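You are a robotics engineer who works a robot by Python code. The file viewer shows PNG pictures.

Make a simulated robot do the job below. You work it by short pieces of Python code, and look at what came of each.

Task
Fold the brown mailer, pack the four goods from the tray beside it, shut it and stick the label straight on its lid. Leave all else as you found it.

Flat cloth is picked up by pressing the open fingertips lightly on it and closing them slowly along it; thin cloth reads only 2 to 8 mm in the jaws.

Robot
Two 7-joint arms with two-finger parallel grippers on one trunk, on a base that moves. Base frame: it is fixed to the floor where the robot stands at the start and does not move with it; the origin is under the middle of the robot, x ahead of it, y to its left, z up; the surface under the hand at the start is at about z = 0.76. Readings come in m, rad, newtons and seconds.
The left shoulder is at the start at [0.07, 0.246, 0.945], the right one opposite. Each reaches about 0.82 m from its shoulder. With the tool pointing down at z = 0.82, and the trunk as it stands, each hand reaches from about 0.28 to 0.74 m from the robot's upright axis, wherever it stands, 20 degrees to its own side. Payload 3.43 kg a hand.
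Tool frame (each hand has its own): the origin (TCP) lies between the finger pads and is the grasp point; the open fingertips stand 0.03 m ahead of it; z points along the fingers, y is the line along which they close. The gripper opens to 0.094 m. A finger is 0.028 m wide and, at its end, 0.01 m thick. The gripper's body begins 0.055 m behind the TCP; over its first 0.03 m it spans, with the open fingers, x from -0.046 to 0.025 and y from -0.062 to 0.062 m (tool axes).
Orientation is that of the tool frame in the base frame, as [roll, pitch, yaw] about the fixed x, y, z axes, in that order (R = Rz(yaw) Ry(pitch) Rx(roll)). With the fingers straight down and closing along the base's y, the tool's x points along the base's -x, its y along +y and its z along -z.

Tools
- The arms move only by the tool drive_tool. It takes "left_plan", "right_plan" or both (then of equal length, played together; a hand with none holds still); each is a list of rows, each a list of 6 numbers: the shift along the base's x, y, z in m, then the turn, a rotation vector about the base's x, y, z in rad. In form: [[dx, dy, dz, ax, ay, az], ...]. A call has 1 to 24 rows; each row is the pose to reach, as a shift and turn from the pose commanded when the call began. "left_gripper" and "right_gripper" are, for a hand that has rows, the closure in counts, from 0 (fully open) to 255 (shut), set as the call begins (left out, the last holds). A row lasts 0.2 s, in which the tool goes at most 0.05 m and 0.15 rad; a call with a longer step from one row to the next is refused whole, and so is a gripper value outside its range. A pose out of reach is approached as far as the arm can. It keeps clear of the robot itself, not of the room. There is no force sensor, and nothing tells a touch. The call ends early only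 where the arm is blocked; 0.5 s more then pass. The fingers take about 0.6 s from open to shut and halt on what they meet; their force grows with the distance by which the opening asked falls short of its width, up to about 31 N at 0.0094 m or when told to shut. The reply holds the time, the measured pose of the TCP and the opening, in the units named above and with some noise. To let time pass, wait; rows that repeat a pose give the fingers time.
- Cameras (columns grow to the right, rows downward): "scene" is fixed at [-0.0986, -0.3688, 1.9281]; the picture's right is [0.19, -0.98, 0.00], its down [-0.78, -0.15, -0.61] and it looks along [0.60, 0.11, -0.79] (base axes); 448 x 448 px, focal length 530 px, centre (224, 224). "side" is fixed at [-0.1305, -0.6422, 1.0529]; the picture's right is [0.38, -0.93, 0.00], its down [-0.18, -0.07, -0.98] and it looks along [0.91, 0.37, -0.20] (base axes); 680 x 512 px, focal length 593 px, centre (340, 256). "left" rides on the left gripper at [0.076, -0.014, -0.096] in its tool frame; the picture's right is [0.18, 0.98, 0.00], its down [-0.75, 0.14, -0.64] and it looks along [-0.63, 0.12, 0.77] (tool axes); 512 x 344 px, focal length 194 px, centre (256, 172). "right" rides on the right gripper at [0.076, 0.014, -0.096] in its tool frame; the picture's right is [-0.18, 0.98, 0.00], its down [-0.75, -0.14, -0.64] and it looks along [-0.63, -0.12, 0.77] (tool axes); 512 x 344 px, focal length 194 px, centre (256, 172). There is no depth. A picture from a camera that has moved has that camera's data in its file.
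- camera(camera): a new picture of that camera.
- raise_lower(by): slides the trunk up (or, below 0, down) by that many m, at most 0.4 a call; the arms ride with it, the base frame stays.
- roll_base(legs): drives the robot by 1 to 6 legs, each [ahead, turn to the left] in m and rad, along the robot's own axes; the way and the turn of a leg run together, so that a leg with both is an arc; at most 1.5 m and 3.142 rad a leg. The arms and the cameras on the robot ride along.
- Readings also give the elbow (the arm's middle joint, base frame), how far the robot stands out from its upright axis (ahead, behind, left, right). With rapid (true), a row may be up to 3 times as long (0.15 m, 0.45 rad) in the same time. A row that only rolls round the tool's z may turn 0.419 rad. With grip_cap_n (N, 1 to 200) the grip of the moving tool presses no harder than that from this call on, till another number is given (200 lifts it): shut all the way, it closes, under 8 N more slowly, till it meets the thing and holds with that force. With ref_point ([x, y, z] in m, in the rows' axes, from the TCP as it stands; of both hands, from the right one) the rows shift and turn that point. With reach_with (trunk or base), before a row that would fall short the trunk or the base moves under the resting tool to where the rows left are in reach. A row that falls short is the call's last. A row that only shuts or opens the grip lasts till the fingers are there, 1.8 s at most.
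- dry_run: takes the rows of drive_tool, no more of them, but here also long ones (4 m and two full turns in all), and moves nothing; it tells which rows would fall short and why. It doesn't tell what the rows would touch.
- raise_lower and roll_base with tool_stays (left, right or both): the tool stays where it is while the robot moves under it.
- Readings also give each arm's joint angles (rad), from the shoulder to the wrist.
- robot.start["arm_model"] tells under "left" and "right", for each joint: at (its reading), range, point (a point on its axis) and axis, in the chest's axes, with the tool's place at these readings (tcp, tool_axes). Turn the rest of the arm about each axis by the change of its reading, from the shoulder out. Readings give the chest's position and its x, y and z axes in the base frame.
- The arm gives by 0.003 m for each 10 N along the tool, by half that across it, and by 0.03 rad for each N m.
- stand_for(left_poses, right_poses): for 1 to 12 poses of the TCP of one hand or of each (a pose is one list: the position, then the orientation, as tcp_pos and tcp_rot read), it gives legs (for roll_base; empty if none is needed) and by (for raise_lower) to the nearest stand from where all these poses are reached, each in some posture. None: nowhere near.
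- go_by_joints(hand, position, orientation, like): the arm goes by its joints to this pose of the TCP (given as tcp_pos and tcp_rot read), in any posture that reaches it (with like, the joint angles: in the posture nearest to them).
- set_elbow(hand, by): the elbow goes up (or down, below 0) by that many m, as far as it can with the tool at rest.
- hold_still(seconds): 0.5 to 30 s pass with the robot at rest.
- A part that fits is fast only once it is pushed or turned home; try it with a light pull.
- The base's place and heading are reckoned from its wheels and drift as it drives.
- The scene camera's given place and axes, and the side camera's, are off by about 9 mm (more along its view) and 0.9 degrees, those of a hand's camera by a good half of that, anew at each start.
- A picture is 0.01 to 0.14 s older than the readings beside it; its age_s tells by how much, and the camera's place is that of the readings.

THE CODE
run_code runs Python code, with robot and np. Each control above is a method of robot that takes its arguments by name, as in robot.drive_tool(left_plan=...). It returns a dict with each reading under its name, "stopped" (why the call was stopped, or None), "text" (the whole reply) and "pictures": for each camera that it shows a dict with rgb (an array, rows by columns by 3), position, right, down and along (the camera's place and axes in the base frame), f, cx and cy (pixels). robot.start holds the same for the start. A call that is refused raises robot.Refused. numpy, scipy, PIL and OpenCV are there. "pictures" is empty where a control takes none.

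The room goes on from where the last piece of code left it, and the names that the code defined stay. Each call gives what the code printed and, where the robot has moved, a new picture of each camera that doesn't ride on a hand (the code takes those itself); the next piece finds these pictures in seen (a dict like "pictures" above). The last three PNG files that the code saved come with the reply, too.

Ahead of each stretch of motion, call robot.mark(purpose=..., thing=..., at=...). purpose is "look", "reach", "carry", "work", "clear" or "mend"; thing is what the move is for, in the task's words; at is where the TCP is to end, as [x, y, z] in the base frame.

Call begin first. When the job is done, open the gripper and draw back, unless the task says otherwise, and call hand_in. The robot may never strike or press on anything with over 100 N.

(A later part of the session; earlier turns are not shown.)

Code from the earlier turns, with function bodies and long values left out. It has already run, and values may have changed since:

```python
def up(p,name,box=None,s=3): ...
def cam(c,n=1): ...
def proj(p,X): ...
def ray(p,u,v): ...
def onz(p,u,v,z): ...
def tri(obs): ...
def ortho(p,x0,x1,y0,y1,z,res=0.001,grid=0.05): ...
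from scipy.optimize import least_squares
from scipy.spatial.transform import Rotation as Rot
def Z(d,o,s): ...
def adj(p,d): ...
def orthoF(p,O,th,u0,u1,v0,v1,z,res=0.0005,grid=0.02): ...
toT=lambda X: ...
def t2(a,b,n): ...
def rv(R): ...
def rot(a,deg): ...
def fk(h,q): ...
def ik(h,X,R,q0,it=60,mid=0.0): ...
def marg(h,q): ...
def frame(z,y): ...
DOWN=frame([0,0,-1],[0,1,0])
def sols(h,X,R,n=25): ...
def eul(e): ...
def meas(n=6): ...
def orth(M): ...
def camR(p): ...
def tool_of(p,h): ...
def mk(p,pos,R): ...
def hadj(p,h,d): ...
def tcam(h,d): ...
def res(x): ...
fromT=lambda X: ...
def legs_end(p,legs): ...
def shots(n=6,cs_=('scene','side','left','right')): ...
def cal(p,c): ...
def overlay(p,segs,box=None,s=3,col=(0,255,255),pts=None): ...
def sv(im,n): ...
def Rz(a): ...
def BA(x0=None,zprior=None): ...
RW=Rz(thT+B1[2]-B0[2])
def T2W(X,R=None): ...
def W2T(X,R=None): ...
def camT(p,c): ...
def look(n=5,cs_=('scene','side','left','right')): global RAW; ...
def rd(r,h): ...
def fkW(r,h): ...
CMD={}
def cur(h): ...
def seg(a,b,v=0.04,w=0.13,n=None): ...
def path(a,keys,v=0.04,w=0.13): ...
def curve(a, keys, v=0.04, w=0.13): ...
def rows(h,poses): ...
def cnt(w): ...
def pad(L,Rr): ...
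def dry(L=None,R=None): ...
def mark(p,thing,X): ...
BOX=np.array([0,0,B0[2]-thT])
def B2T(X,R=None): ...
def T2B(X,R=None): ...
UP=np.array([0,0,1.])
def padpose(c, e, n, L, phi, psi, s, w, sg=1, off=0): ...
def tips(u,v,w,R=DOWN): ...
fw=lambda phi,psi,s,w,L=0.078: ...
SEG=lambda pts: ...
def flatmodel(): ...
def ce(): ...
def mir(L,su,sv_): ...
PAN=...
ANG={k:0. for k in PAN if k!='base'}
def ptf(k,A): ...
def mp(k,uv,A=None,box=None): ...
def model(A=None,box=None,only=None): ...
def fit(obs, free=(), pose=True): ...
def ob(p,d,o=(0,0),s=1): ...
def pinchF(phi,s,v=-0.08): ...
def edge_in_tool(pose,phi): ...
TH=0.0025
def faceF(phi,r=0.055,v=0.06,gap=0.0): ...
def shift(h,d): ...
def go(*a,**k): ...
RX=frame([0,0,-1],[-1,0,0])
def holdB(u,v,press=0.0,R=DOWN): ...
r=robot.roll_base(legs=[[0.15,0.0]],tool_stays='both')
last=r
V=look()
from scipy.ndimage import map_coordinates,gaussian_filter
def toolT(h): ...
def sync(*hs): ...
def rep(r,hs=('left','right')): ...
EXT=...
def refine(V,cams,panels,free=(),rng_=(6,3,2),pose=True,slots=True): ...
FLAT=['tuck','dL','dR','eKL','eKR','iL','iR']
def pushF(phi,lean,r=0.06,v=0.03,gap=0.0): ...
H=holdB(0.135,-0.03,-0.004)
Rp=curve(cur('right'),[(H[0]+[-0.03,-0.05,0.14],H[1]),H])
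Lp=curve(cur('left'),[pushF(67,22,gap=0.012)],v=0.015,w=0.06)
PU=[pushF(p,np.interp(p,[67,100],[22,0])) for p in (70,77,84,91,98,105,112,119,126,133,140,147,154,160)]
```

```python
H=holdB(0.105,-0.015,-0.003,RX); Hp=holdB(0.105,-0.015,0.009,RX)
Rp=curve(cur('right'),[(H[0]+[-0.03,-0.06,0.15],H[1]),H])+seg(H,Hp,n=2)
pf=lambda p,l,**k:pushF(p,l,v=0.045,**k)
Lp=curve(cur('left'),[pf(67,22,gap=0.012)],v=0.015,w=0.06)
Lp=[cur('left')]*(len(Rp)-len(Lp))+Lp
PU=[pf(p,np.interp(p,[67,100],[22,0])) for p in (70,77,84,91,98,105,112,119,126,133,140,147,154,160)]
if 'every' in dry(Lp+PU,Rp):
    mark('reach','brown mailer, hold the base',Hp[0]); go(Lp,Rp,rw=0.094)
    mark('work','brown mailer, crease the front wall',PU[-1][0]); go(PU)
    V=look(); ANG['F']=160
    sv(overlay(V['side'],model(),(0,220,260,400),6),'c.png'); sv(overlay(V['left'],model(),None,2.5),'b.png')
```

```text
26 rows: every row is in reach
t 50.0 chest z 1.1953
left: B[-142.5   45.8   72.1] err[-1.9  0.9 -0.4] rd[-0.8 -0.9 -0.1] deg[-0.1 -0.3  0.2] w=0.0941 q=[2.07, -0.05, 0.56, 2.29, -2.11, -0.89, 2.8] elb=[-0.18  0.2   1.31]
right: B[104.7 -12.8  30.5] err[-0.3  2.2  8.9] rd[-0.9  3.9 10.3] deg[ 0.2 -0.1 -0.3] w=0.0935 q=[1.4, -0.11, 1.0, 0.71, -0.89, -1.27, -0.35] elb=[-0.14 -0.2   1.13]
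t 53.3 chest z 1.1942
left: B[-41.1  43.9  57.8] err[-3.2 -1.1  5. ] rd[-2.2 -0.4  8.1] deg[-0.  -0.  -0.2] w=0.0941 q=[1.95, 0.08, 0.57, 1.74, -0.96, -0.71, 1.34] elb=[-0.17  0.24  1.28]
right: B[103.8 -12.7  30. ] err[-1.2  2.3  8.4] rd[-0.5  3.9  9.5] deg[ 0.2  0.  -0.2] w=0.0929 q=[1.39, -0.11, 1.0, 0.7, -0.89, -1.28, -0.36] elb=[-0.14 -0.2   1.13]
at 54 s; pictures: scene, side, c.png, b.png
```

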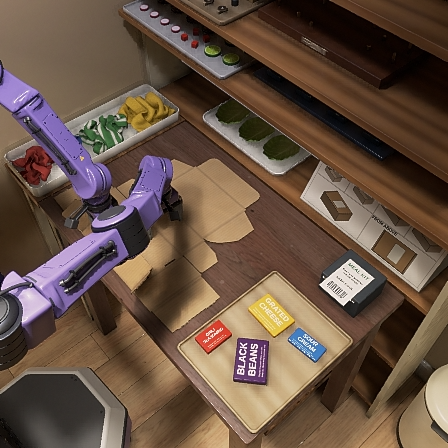

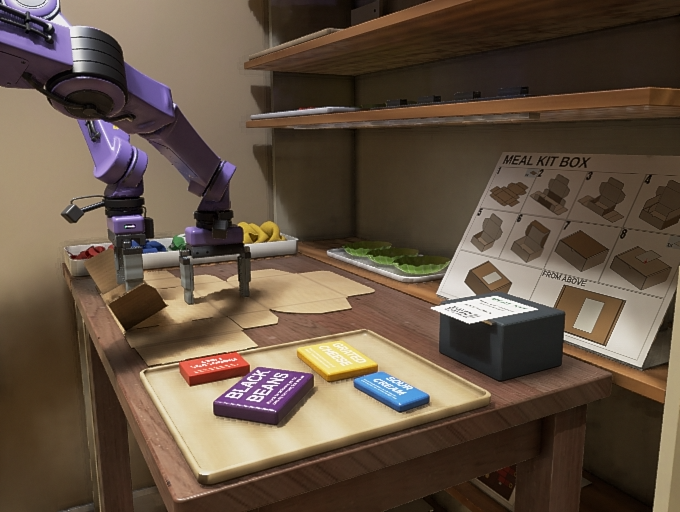

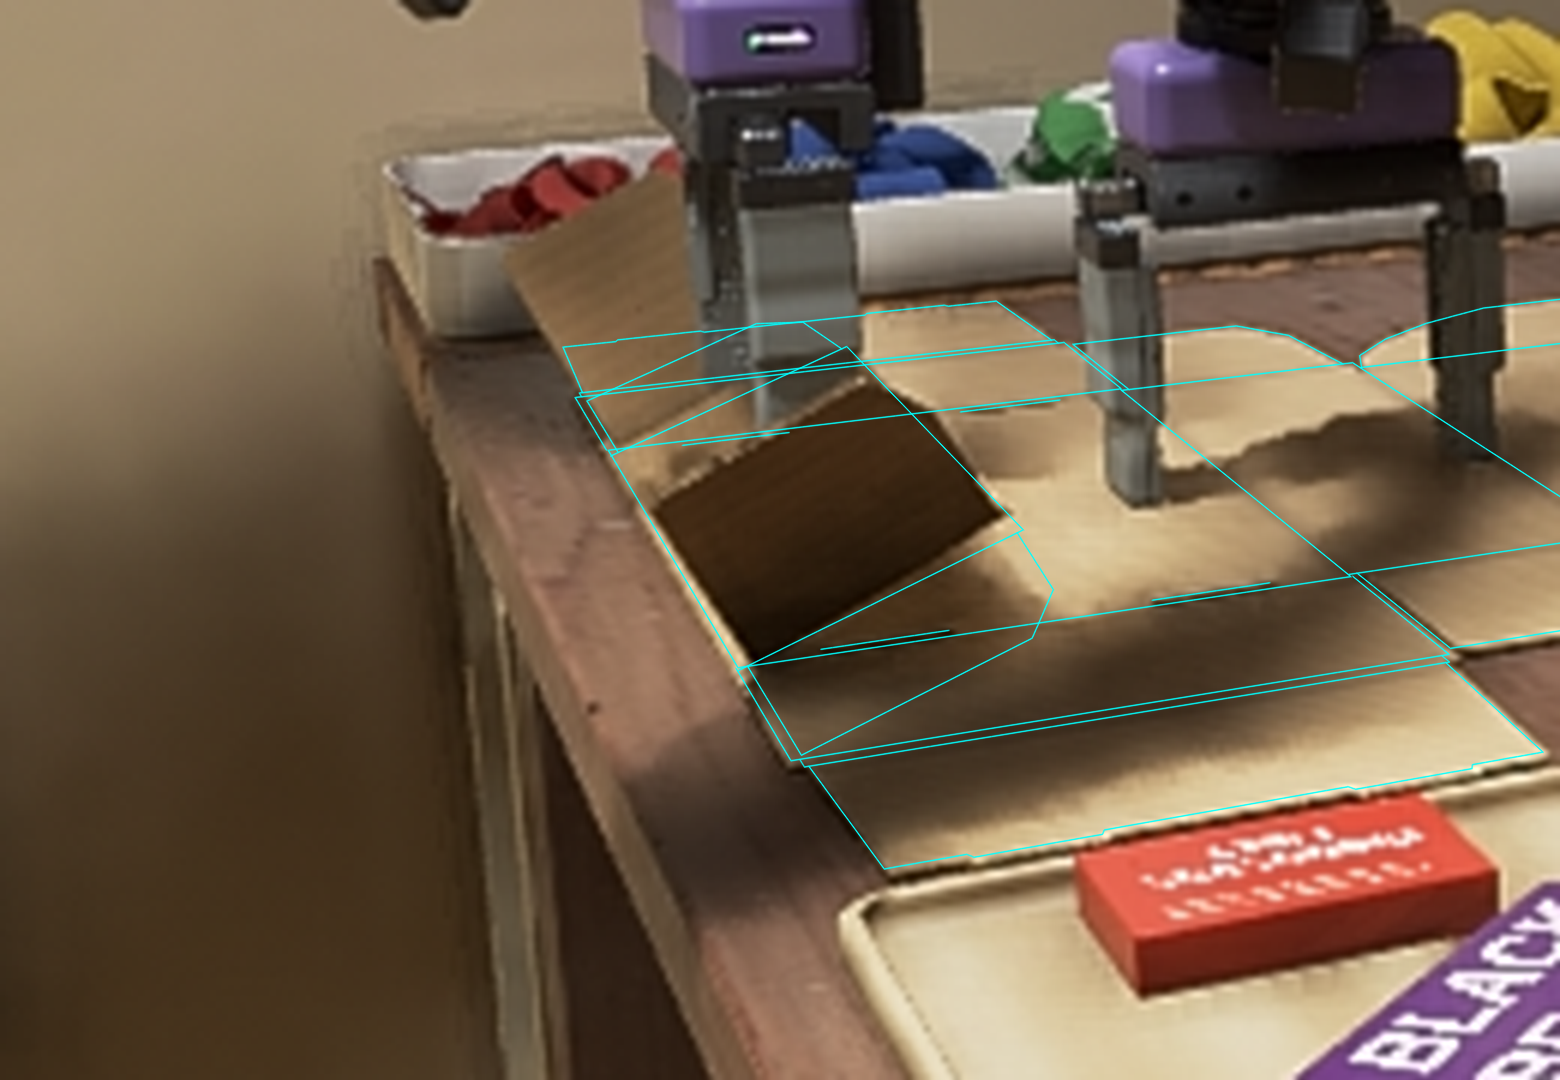

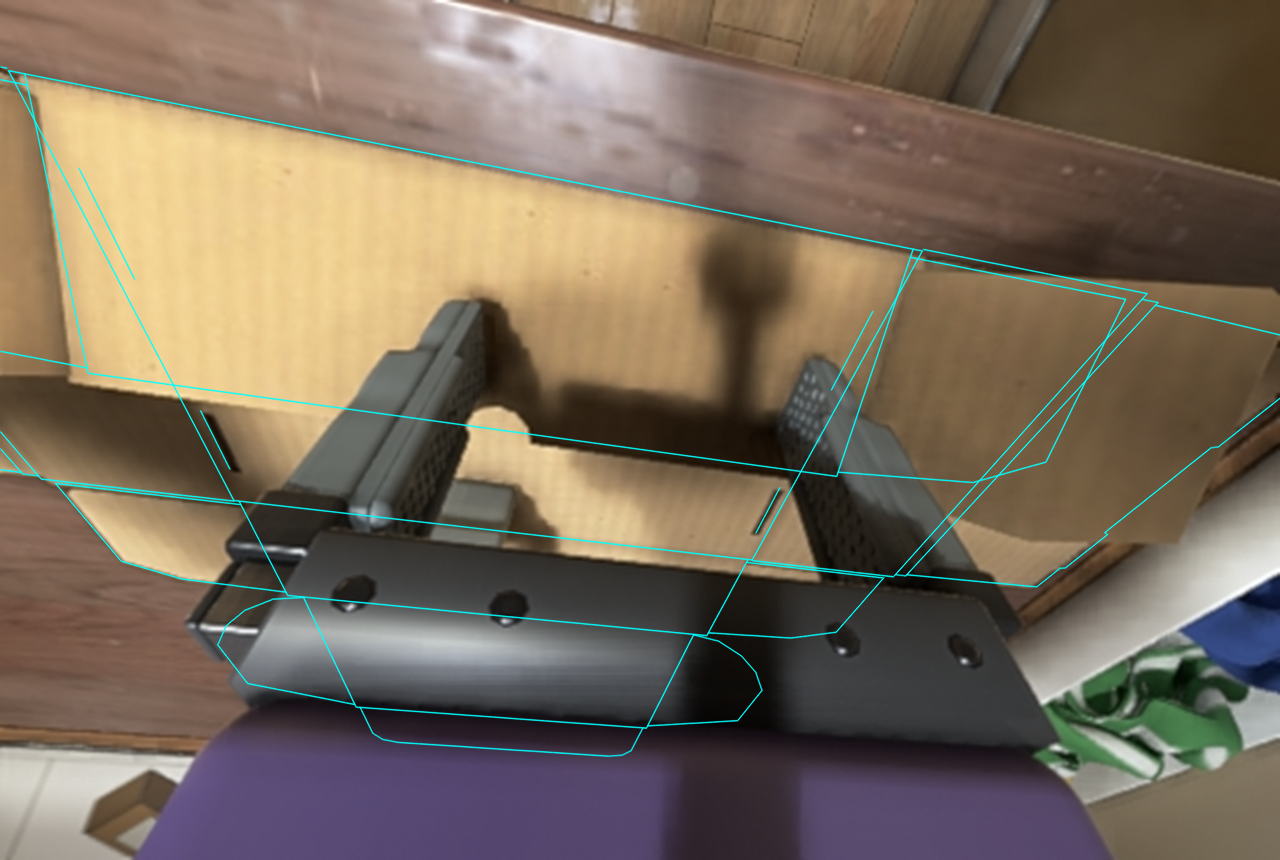

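```python
BK=[pf(p,np.interp(p,[67,100],[16,0])) for p in (150,138,126,114,102,92,83,75)]+[pf(72,14,gap=0.012)]
mark('clear','brown mailer, front wall',BK[-1][0]); go(BK)
V=look(); ANG['F']=78
sv(overlay(V['side'],model(),(0,220,260,400),6),'c.png'); sv(overlay(V['left'],model(),None,2.5),'b.png'); sv(overlay(V['right'],model(),None,2.5),'a.png')
```

```text
t 56.7 chest z 1.1949
left: B[-132.6   43.1   79. ] err[ 0.1 -1.9  0.4] rd[ 0.1 -1.3  0.7] deg[ 0.2 -0.1 -0.2] w=0.0941 q=[2.19, -0.14, 0.51, 2.22, -1.94, -0.55, 2.52] elb=[-0.2   0.18  1.34]
right: B[103.9 -12.7  30. ] err[-1.1  2.3  8.4] rd[-0.4  4.   9.4] deg[ 0.2  0.1 -0.2] w=0.0932 q=[1.4, -0.11, 1.0, 0.71, -0.89, -1.27, -0.35] elb=[-0.14 -0.2   1.13]
at 57 s; pictures: scene, side, c.png, b.png, a.png
```

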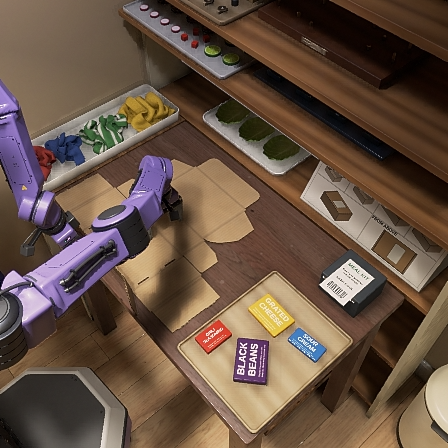

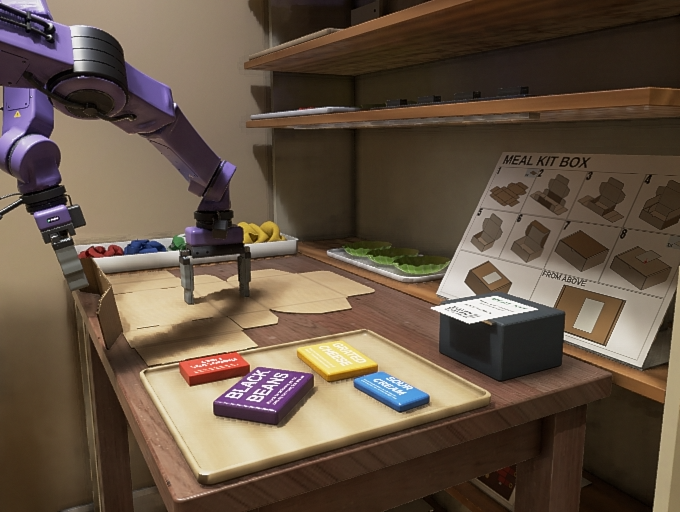

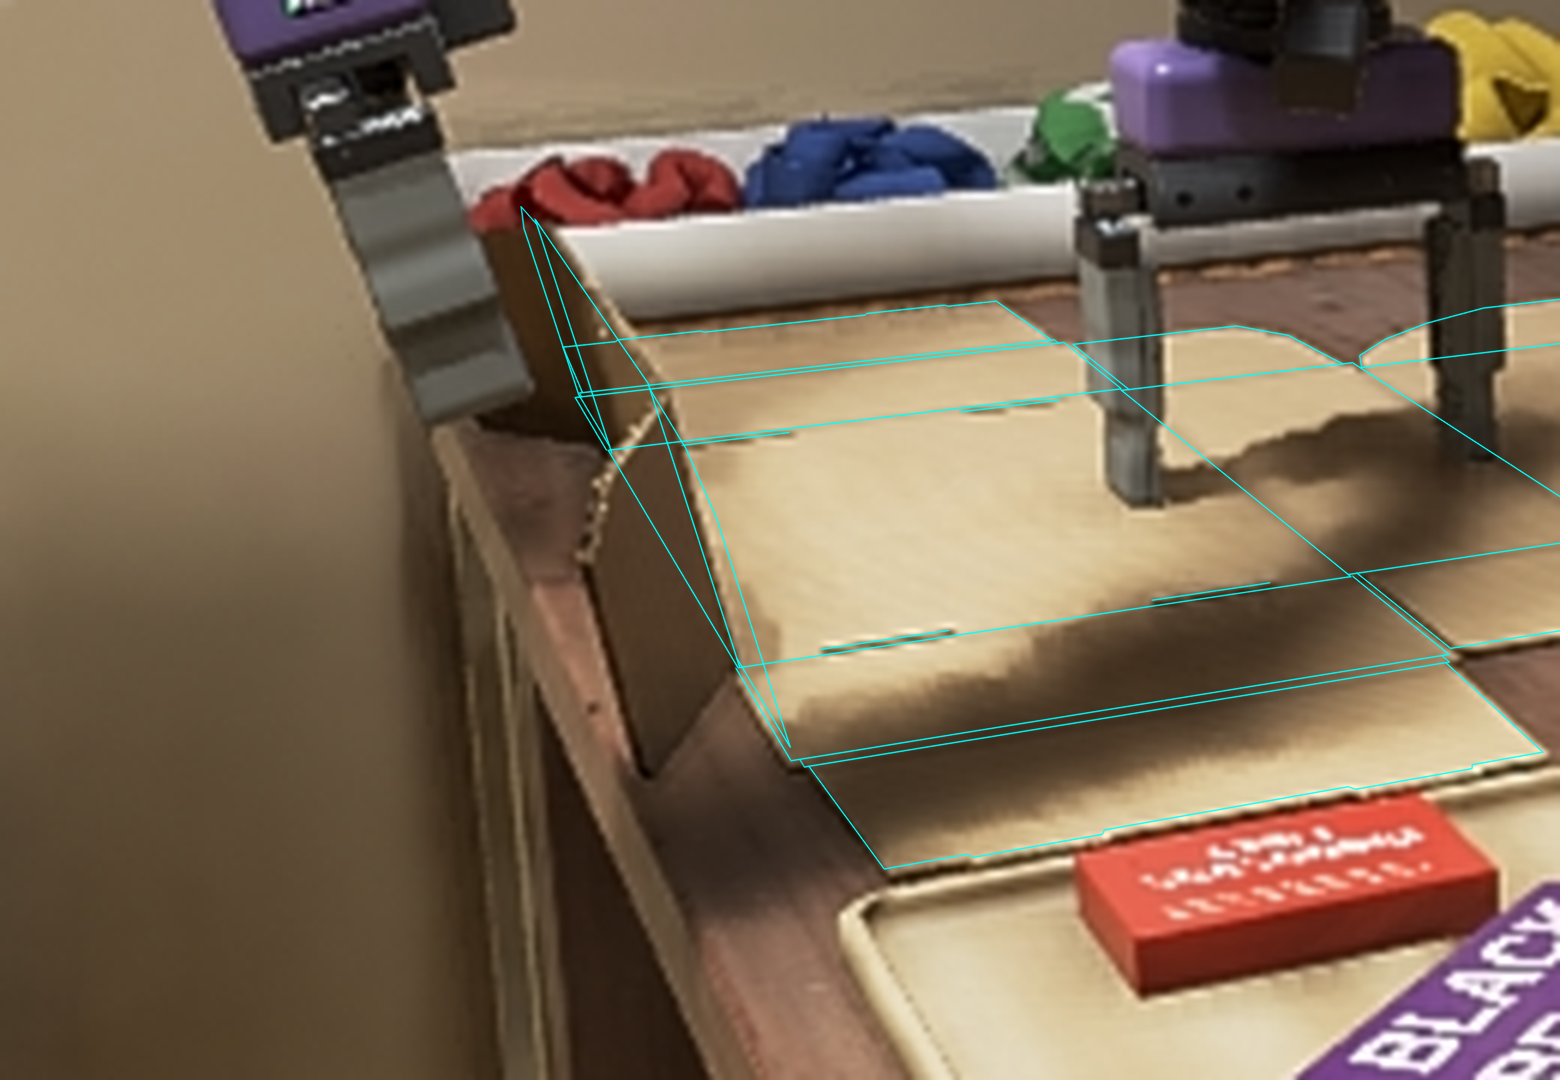

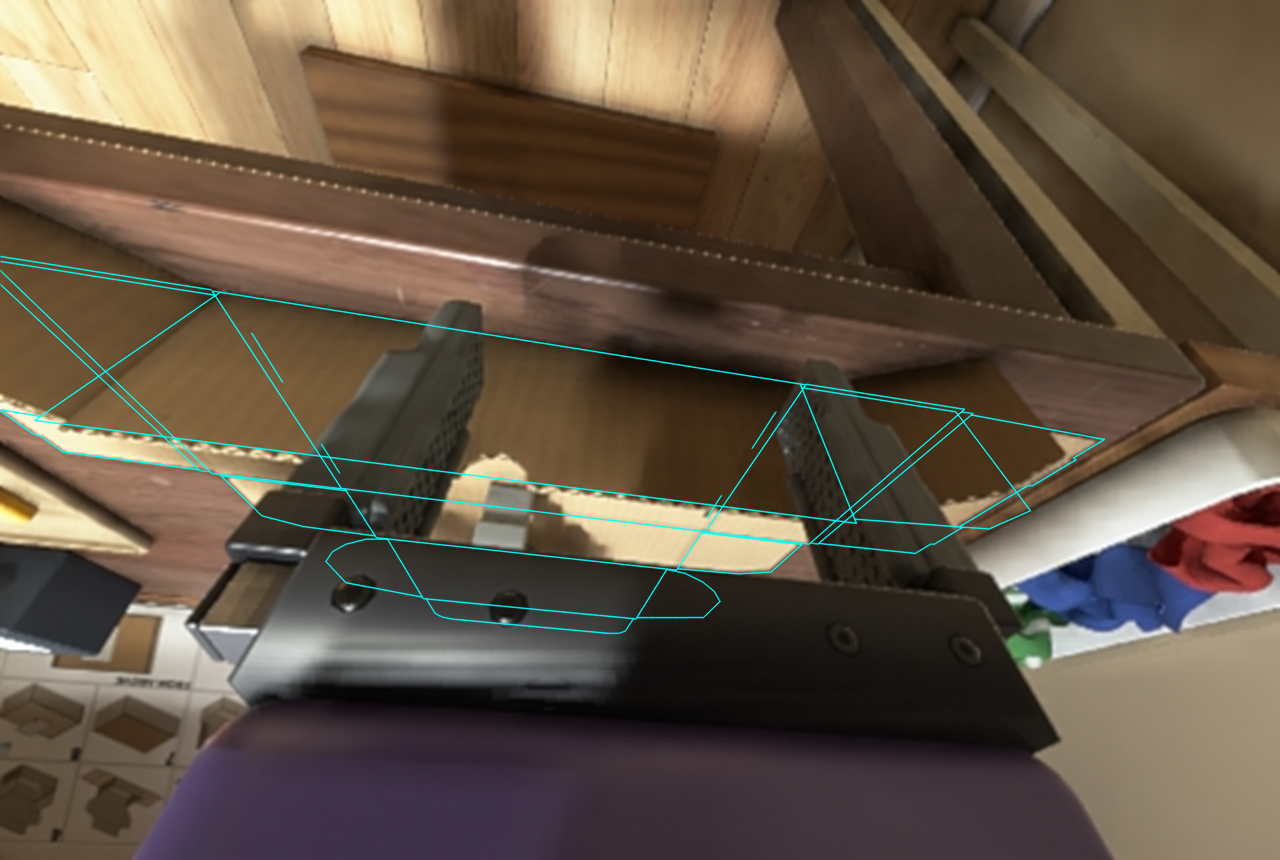

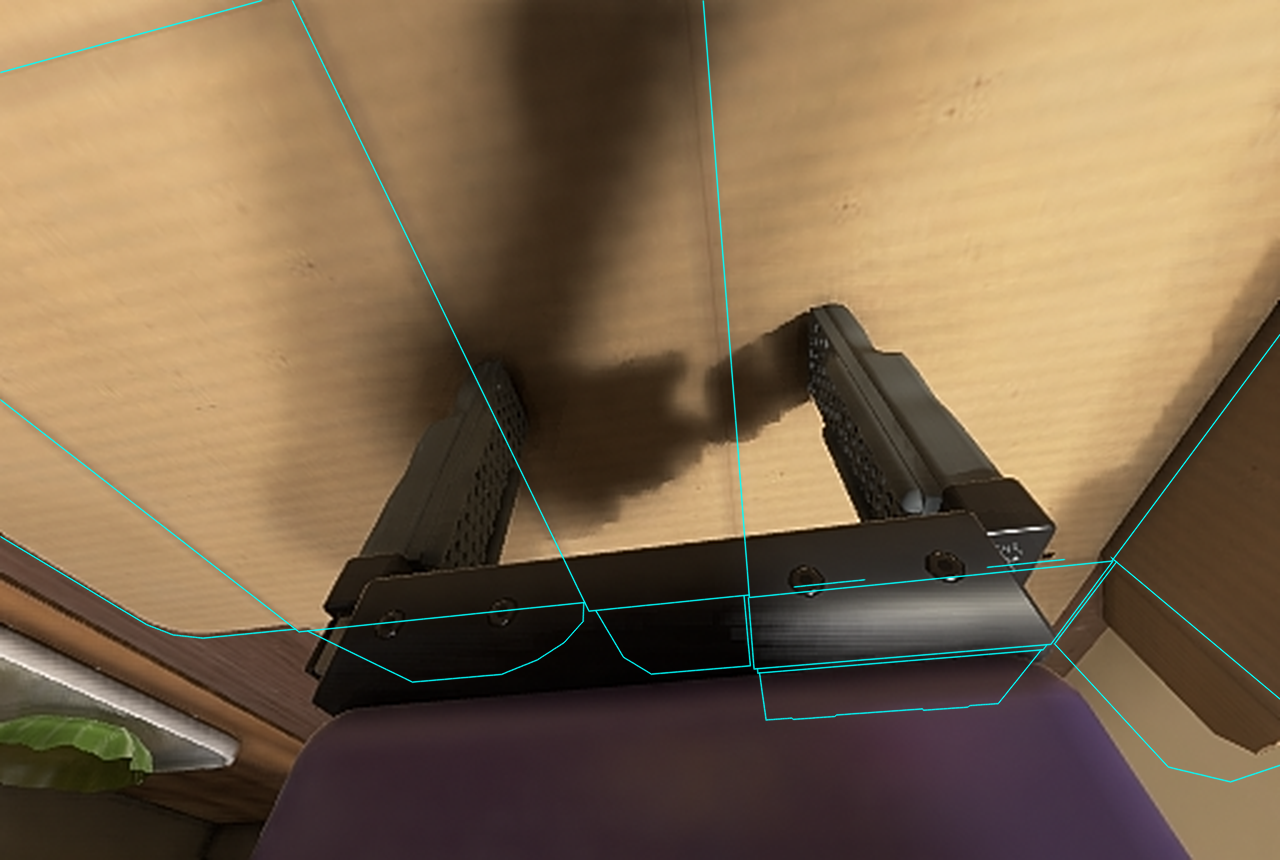

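```python
ANG.update(eFL=-25,eFR=-25,F=80)
fit(ob(V['side'],{('eFR',(-83,-198.4)):(652,776),('eFR',(-141.8,-198.4)):(590,560),('F',(-158.7,-121.8)):(670,396)},(0,220),6)+ob(V['left'],{('eFL',(-83,198.4)):(992,358),('eFL',(-141.8,198.4)):(1064,456),('F',(-158.7,-121.8)):(62,427)},s=2.5),free=['F','eFL','eFR'],pose=False)
print(T2B(mp('eFR',(-83,-198.4))[0]),T2B(mp('eFL',(-83,198.4))[0]))
sv(overlay(V['side'],model(),(40,240,180,370),10),'c.png')
```

```text
BOX [-0.0279  0.0193] -0.52 {'F': np.float64(81.2), 'eFL': np.float64(-24.0), 'eFR': np.float64(-23.6)} res [-0.1, 0.6, -0.0, -2.4, -0.7, -3.0, -1.5, -0.7, 4.2, 1.8, -6.9, 1.7]
[-0.11055569 -0.19227372 -0.00286721] [-0.11097999  0.19208925 -0.00293281]
at 57 s; pictures: c.png
```

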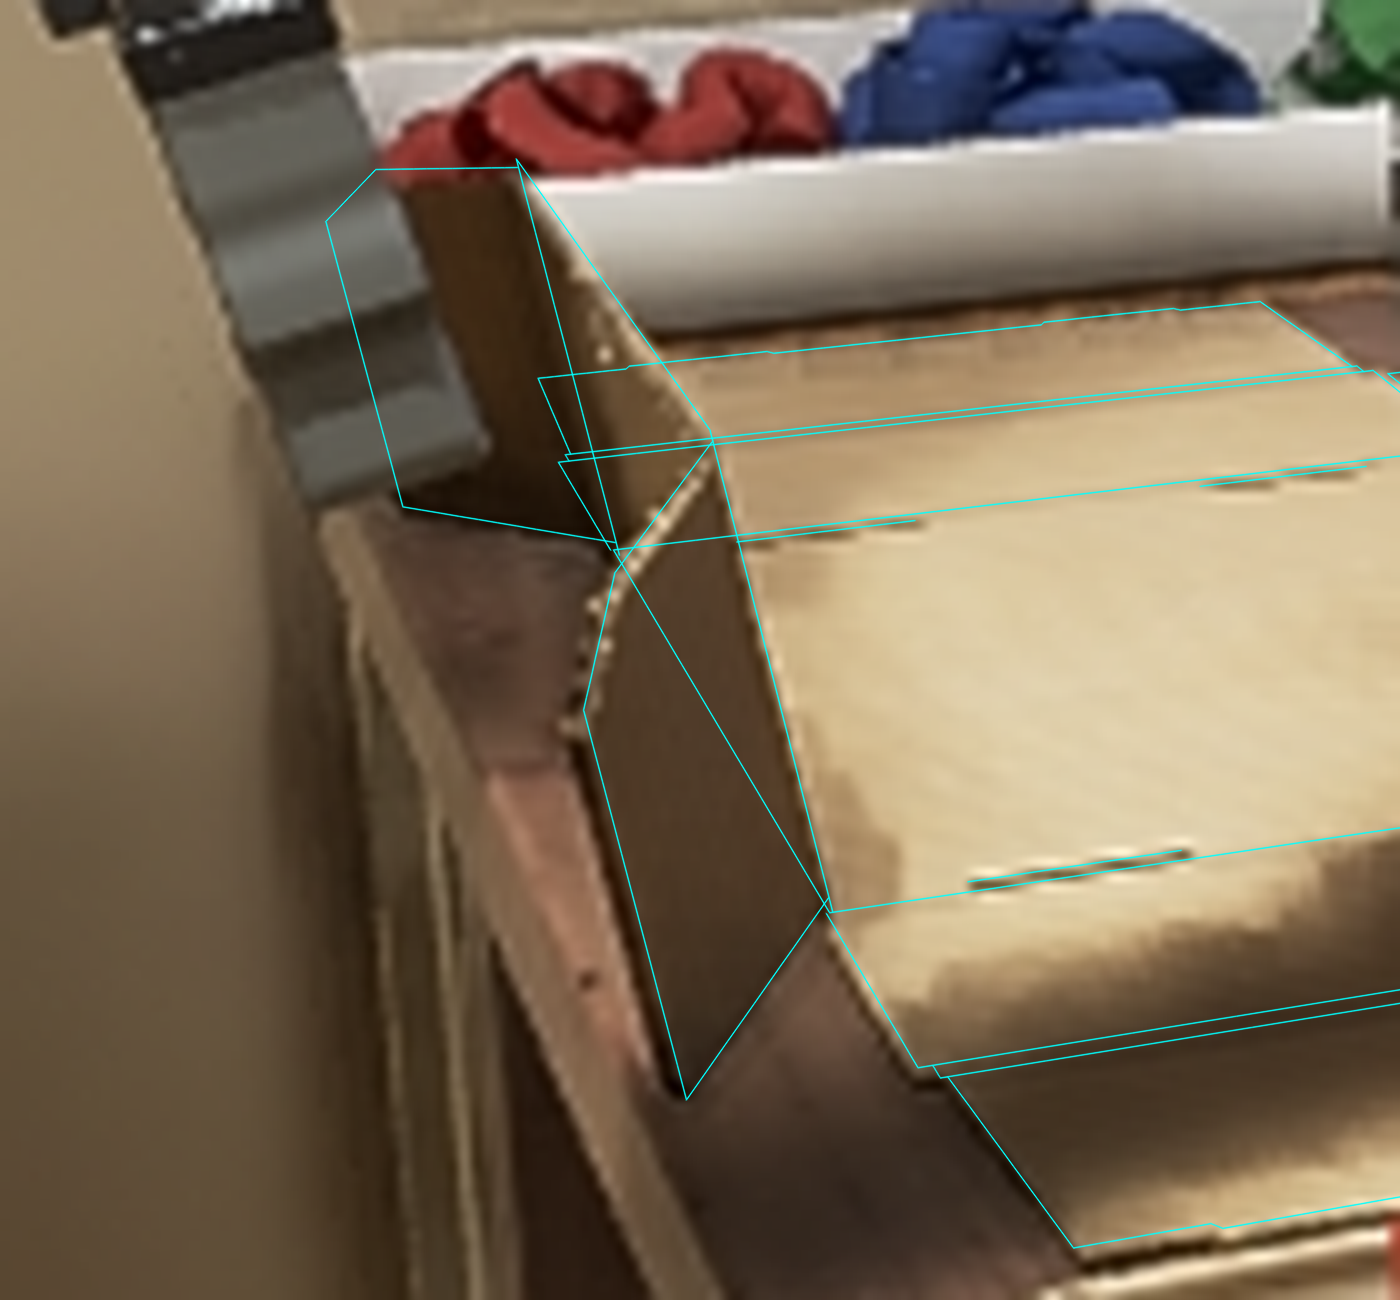

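```python
def ptf(k,A):
    if k=='base': return np.eye(3),np.zeros(3)
    par,c,e,_=PAN[k]; R0,t0=ptf(par,A); c=np.r_[np.array(c)/1000,-TH/2]; R=rot(np.cross([*e,0],UP),A[k])
    return R0@R,R0@(c-R@c)+t0
def pinch(k,tip,z,sg,off=0.0,**a):
    # fingertips at flat point tip (mm), fingers pointing along flat direction z; tool y = sg * panel's inner normal
    A=dict(ANG); A.update(a); R,t=ptf(k,A); Rt=R@frame([*z,0],[0,0,sg])
    X=R@np.r_[np.array(tip)/1000,-TH/2+off]+t
    return B2T(X-0.03*Rt[:,2],Rt)
eL=lambda e,h=52,sg=-1,F=81:pinch('eFL',(-80.5-h,121.8+54),(1,0),sg,eFL=e,F=F)
for sg in(1,-1):
    print(sg,eL(90,sg=sg)[1].round(2).tolist())
    up_=eL(-24,95,sg); c=cur('left')
    Lp=curve(c,[(c[0]+[-0.01,0.03,0.07],Rot.from_rotvec(0.5*rv(up_[1]@c[1].T)).as_matrix()@c[1]),up_])+seg(up_,eL(-24,sg=sg),v=0.02)
    dry(Lp); dry(Lp+[eL(e,sg=sg) for e in range(-9,157,15)])
```

```text
1 [[0.99, -0.01, 0.16], [-0.01, -1.0, -0.0], [0.16, 0.0, -0.99]]
12 rows: every row is in reach
24 rows: left hand would fall short: row 22, 23, 24 (row 22: the arm would meet the robot's body; short by 0.01 m and 0.192 rad; another posture of the arm reaches the last pose; with reach_with the robot looks for a place from which the rows are in reach)
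-1 [[-0.99, 0.01, 0.16], [0.01, 1.0, -0.0], [-0.16, -0.0, -0.99]]
19 rows: left hand would fall short: row 11, 12, 13, 14, 15, 16, 17, 18, 19 (row 11: joint 3, 7 at its end (1 is at the shoulder); short by 0.009 m and 0.122 rad; another posture of the arm reaches the last pose; with reach_with the robot looks for a place from which the rows are in reach)
31 rows: left hand would fall short: row 9, 10, 11, 12, 13, 14, 15, 16 (row 9: joint 3, 7 at its end (1 is at the shoulder); short by 0.009 m and 0.122 rad; the last pose is in reach with the trunk moved by -0.05 m; with reach_with the robot looks for a place from which the rows are in reach)
at 57 s; pictures: scene, side
```

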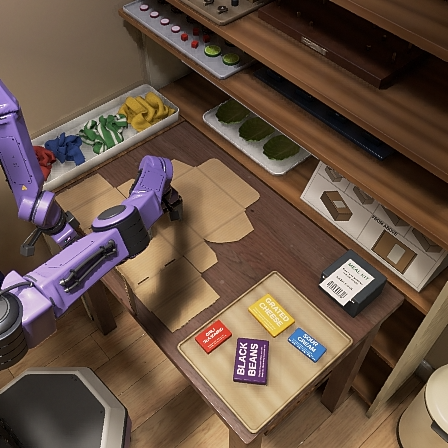

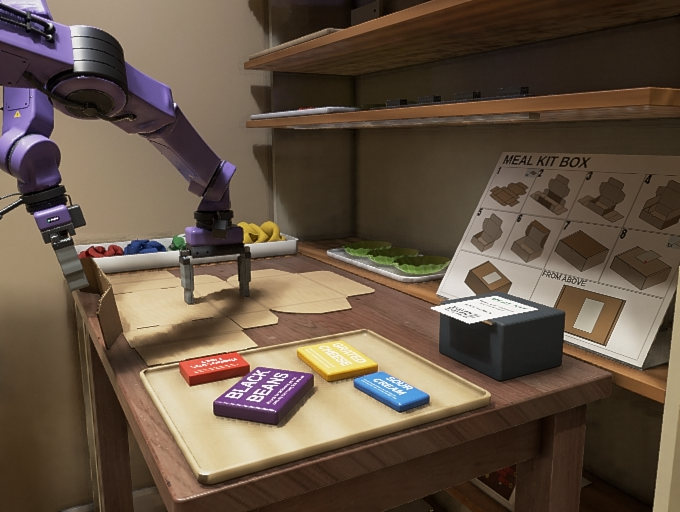

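```python
eL=lambda e,h=52,F=81:pinch('eFL',(-80.5-h,121.8+54),(1,0),1,eFL=e,F=F)
eR=lambda e,h=52,F=81,sg=-1:pinch('eFR',(-80.5-h,-121.8-54),(1,0),sg,eFR=e,F=F)
def half(a,b,f=0.5): return Rot.from_rotvec(f*rv(b[1]@a[1].T)).as_matrix()@a[1]
upL=eL(-24,92); c=cur('left')
Lp=curve(c,[(c[0]+[-0.015,0.02,0.075],half(c,upL)),upL])+seg(upL,eL(-24),v=0.02)
for sg in(-1,1):
    upR=eR(-24,92,sg=sg); c=cur('right')
    Rp=curve(c,[(c[0]+[0,-0.03,0.17],half(c,upR,.3)),(upR[0]+[0.02,0,0.04],half(c,upR,.8)),upR])+seg(upR,eR(-24,sg=sg),v=0.02)
    print(sg,len(Lp),len(Rp)); n=max(len(Lp),len(Rp)); A,B_=pad(Lp,Rp)
    dry(A,B_)
    eLs=list(np.linspace(-24,156,10)[1:])+list(np.linspace(156,78,4)[1:])+[78]*3
    eRs=list(np.linspace(-24,78,10)[1:])+[85,100,120,140,156,78]
    dry(A[2::3]+[eL(e) for e in eLs],B_[2::3]+[eR(e,sg=sg) for e in eRs])
```

```text
-1 11 11
11 rows: every row is in reach
18 rows: left hand would fall short: row 11, 12, 13 (row 11: the arm would meet the robot's body; short by 0.015 m and 0.279 rad; another posture of the arm reaches the last pose; with reach_with the robot looks for a place from which the rows are in reach)
1 11 23
23 rows: every row is in reach
22 rows: left hand would fall short: row 15, 16, 17 (row 15: the arm would meet the robot's body; short by 0.019 m and 0.332 rad; another posture of the arm reaches the last pose; with reach_with the robot looks for a place from which the rows are in reach)
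at 57 s; pictures: scene, side
```

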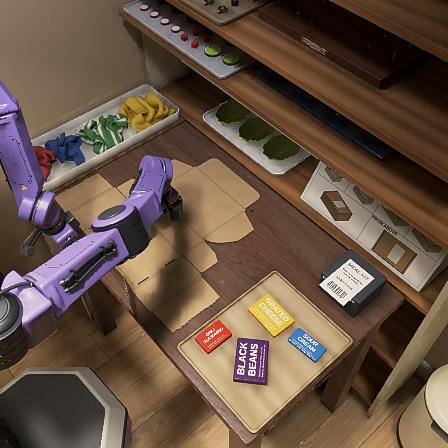

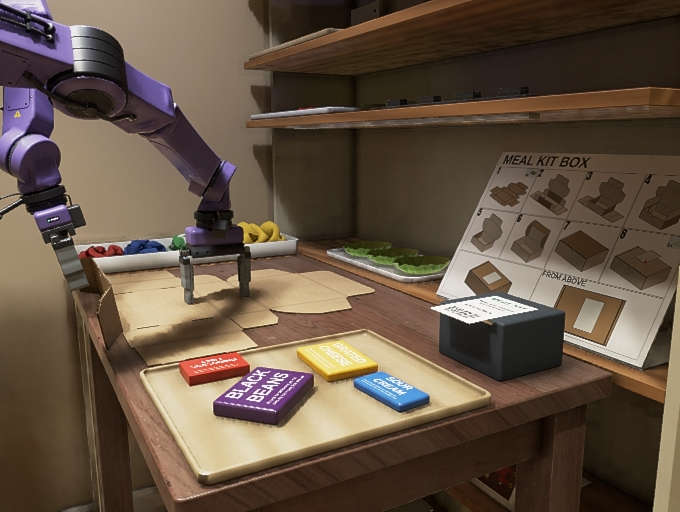

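```python
upR=eR(-24,92); c=cur('right')
Rp=curve(c,[(c[0]+[0,-0.03,0.17],half(c,upR,.3)),(upR[0]+[0.02,0,0.04],half(c,upR,.8)),upR])+seg(upR,eR(-24),v=0.02)
mark('reach','brown mailer, front ears',Lp[-1][0])
go(Lp,Rp,lw=0.035,rw=0.035)
V=look()
sv(overlay(V['left'],model(),None,2.5),'a.png'); sv(overlay(V['right'],model(),None,2.5),'b.png')
dry([eL(e) for e in np.linspace(-24,156,13)[1:]]); dry(R=[eR(e) for e in np.linspace(-24,156,13)[1:]])
```

```text
t 60.1 chest z 1.1966
left: B[-115.7  171.4   75.1] err[-0.7  0.3 -1.2] rd[ 2.1 -1.  -0.5] deg[-0.   0.2  0.2] w=0.0348 q=[2.26, -0.0, 0.14, 2.25, -2.44, -0.21, 1.41] elb=[-0.2   0.23  1.36]
right: B[-114.5 -170.1   77.9] err[0.5 1.  1.6] rd[-0.1  0.3  2.4] deg[ 0.2  0.1 -0.1] w=0.0354 q=[1.94, 0.5, 0.63, 2.27, -1.78, -0.98, 1.04] elb=[-0.15 -0.38  1.27]
12 rows: every row is in reach
12 rows: every row is in reach
at 60 s; pictures: scene, side, a.png, b.png
```

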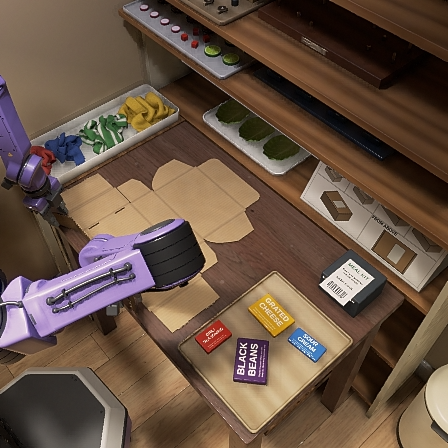

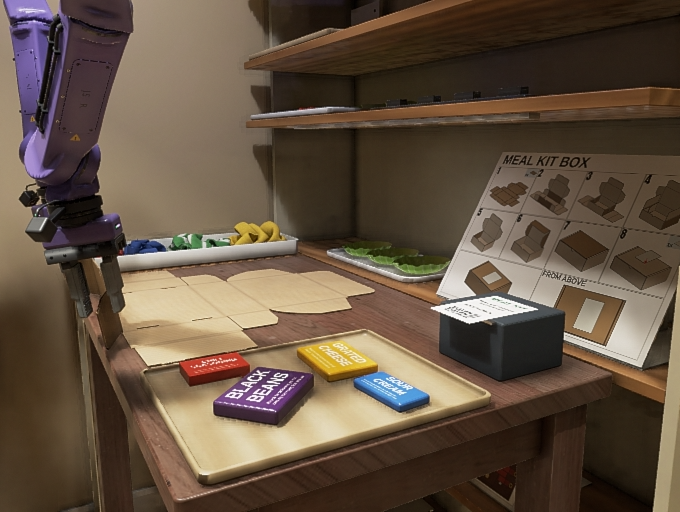

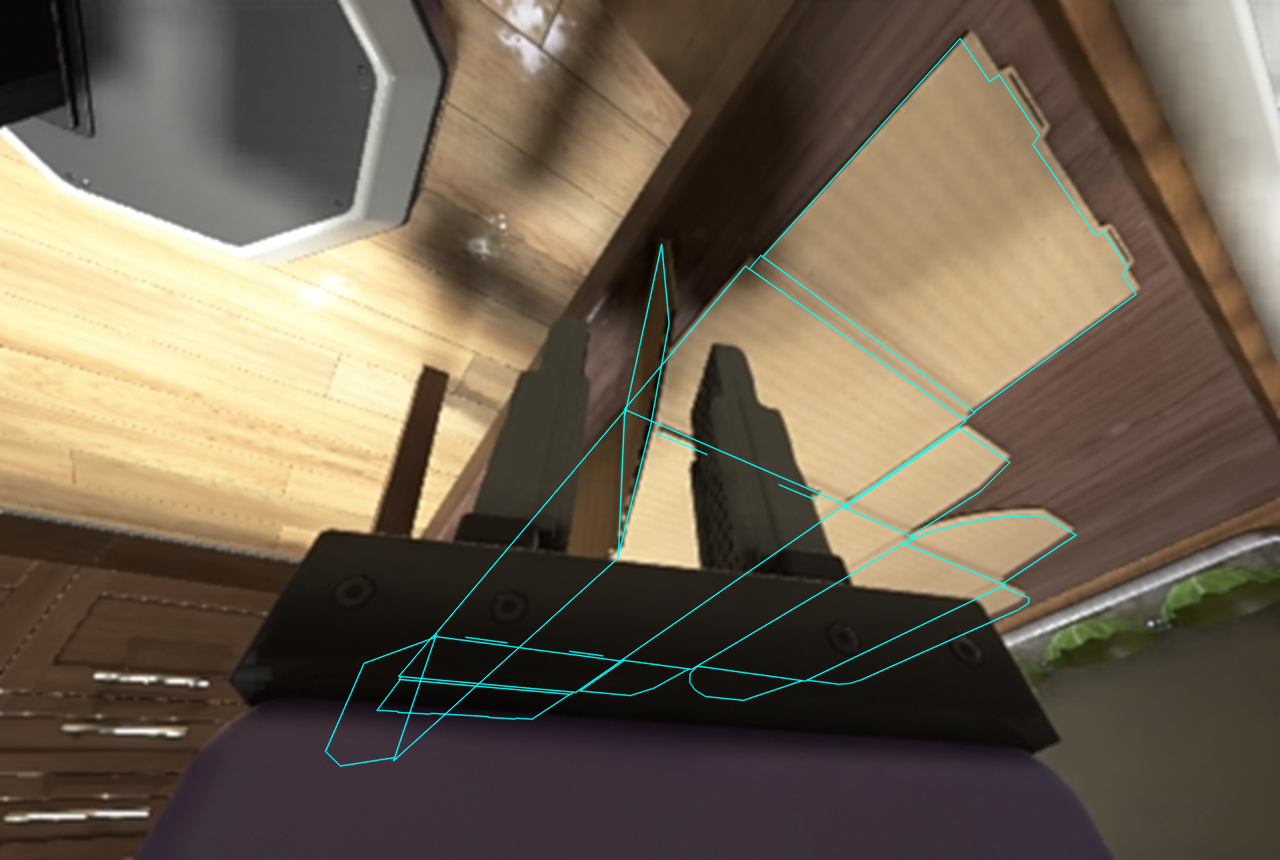

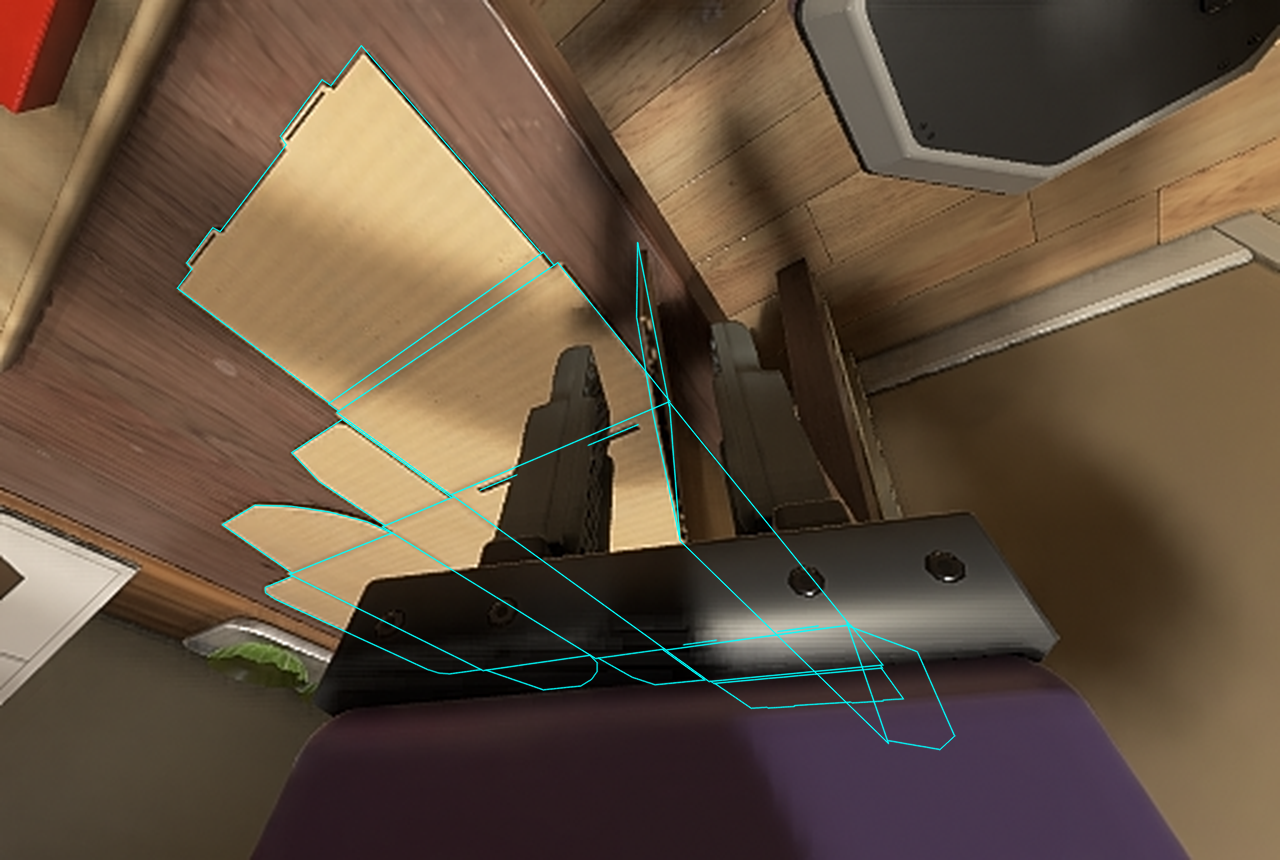

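```python
refine(V,['right','left'],FLAT,rng_=(5,3,2))
go([eL(-24)]*2,[eR(-24)]*2,lw=0,rw=0)
b0=BOX.copy(); b1=np.array([-0.058,0.02,0.0])
sL=list(np.linspace(-24,156,23)[1:])+list(np.linspace(156,76,13)[1:])+[76]*10
sR=list(np.linspace(-24,58,23)[1:])+list(np.linspace(58,156,13)[1:])+list(np.linspace(156,76,11)[1:])
Lp=[];Rp=[]
for i,(a_,b_) in enumerate(zip(sL,sR)):
    BOX[:]=b0+(b1-b0)*np.clip((i-8)/14,0,1); Lp.append(eL(a_)); Rp.append(eR(b_))
mark('work','brown mailer, fold the front ears',Lp[21][0])
go(Lp[:22],Rp[:22]); V=look(); ANG.update(eFL=156,eFR=58)
sv(overlay(V['left'],model(),None,2.5),'a.png'); sv(overlay(V['right'],model(),None,2.5),'b.png'); sv(overlay(V['side'],model(),(0,220,260,400),6),'c.png')
```

```text
BOX [-0.0273  0.0204] -0.46 {} {'right': 91, 'left': 48} med 0.38
t 60.8 chest z 1.1966
left: B[-115.5  170.5   74.6] err[-0.5 -0.6 -1.7] rd[ 0.2 -1.2 -0.9] deg[0.2 0.1 0.1] w=0.0019 q=[2.26, -0.01, 0.14, 2.25, -2.44, -0.21, 1.41] elb=[-0.2   0.23  1.36]
right: B[-114.2 -169.7   77.5] err[0.8 1.4 1.2] rd[0.4 0.9 1.7] deg[ 0.1  0.2 -0. ] w=0.002 q=[1.94, 0.5, 0.63, 2.27, -1.77, -0.98, 1.03] elb=[-0.15 -0.38  1.27]
t 66.7 chest z 1.1947
left: B[-68.3  74.   83.2] err[1.1 1.4 0.1] rd[ 1.9  0.  -0.2] deg[-0.  -0.2 -0.4] w=0.0019 q=[2.13, 0.11, 0.5, 2.14, -1.63, -0.58, -2.3] elb=[-0.19  0.25  1.33]
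right: B[ -45.5 -151.9   87.9] err[ 0.5 -1.5  1. ] rd[0.2 0.3 2.2] deg[-0.1  0.2  0.5] w=0.002 q=[2.01, 0.38, 0.62, 2.14, -1.6, -0.87, -0.56] elb=[-0.15 -0.35  1.29]
at 67 s; pictures: scene, side, a.png, b.png, c.png
```

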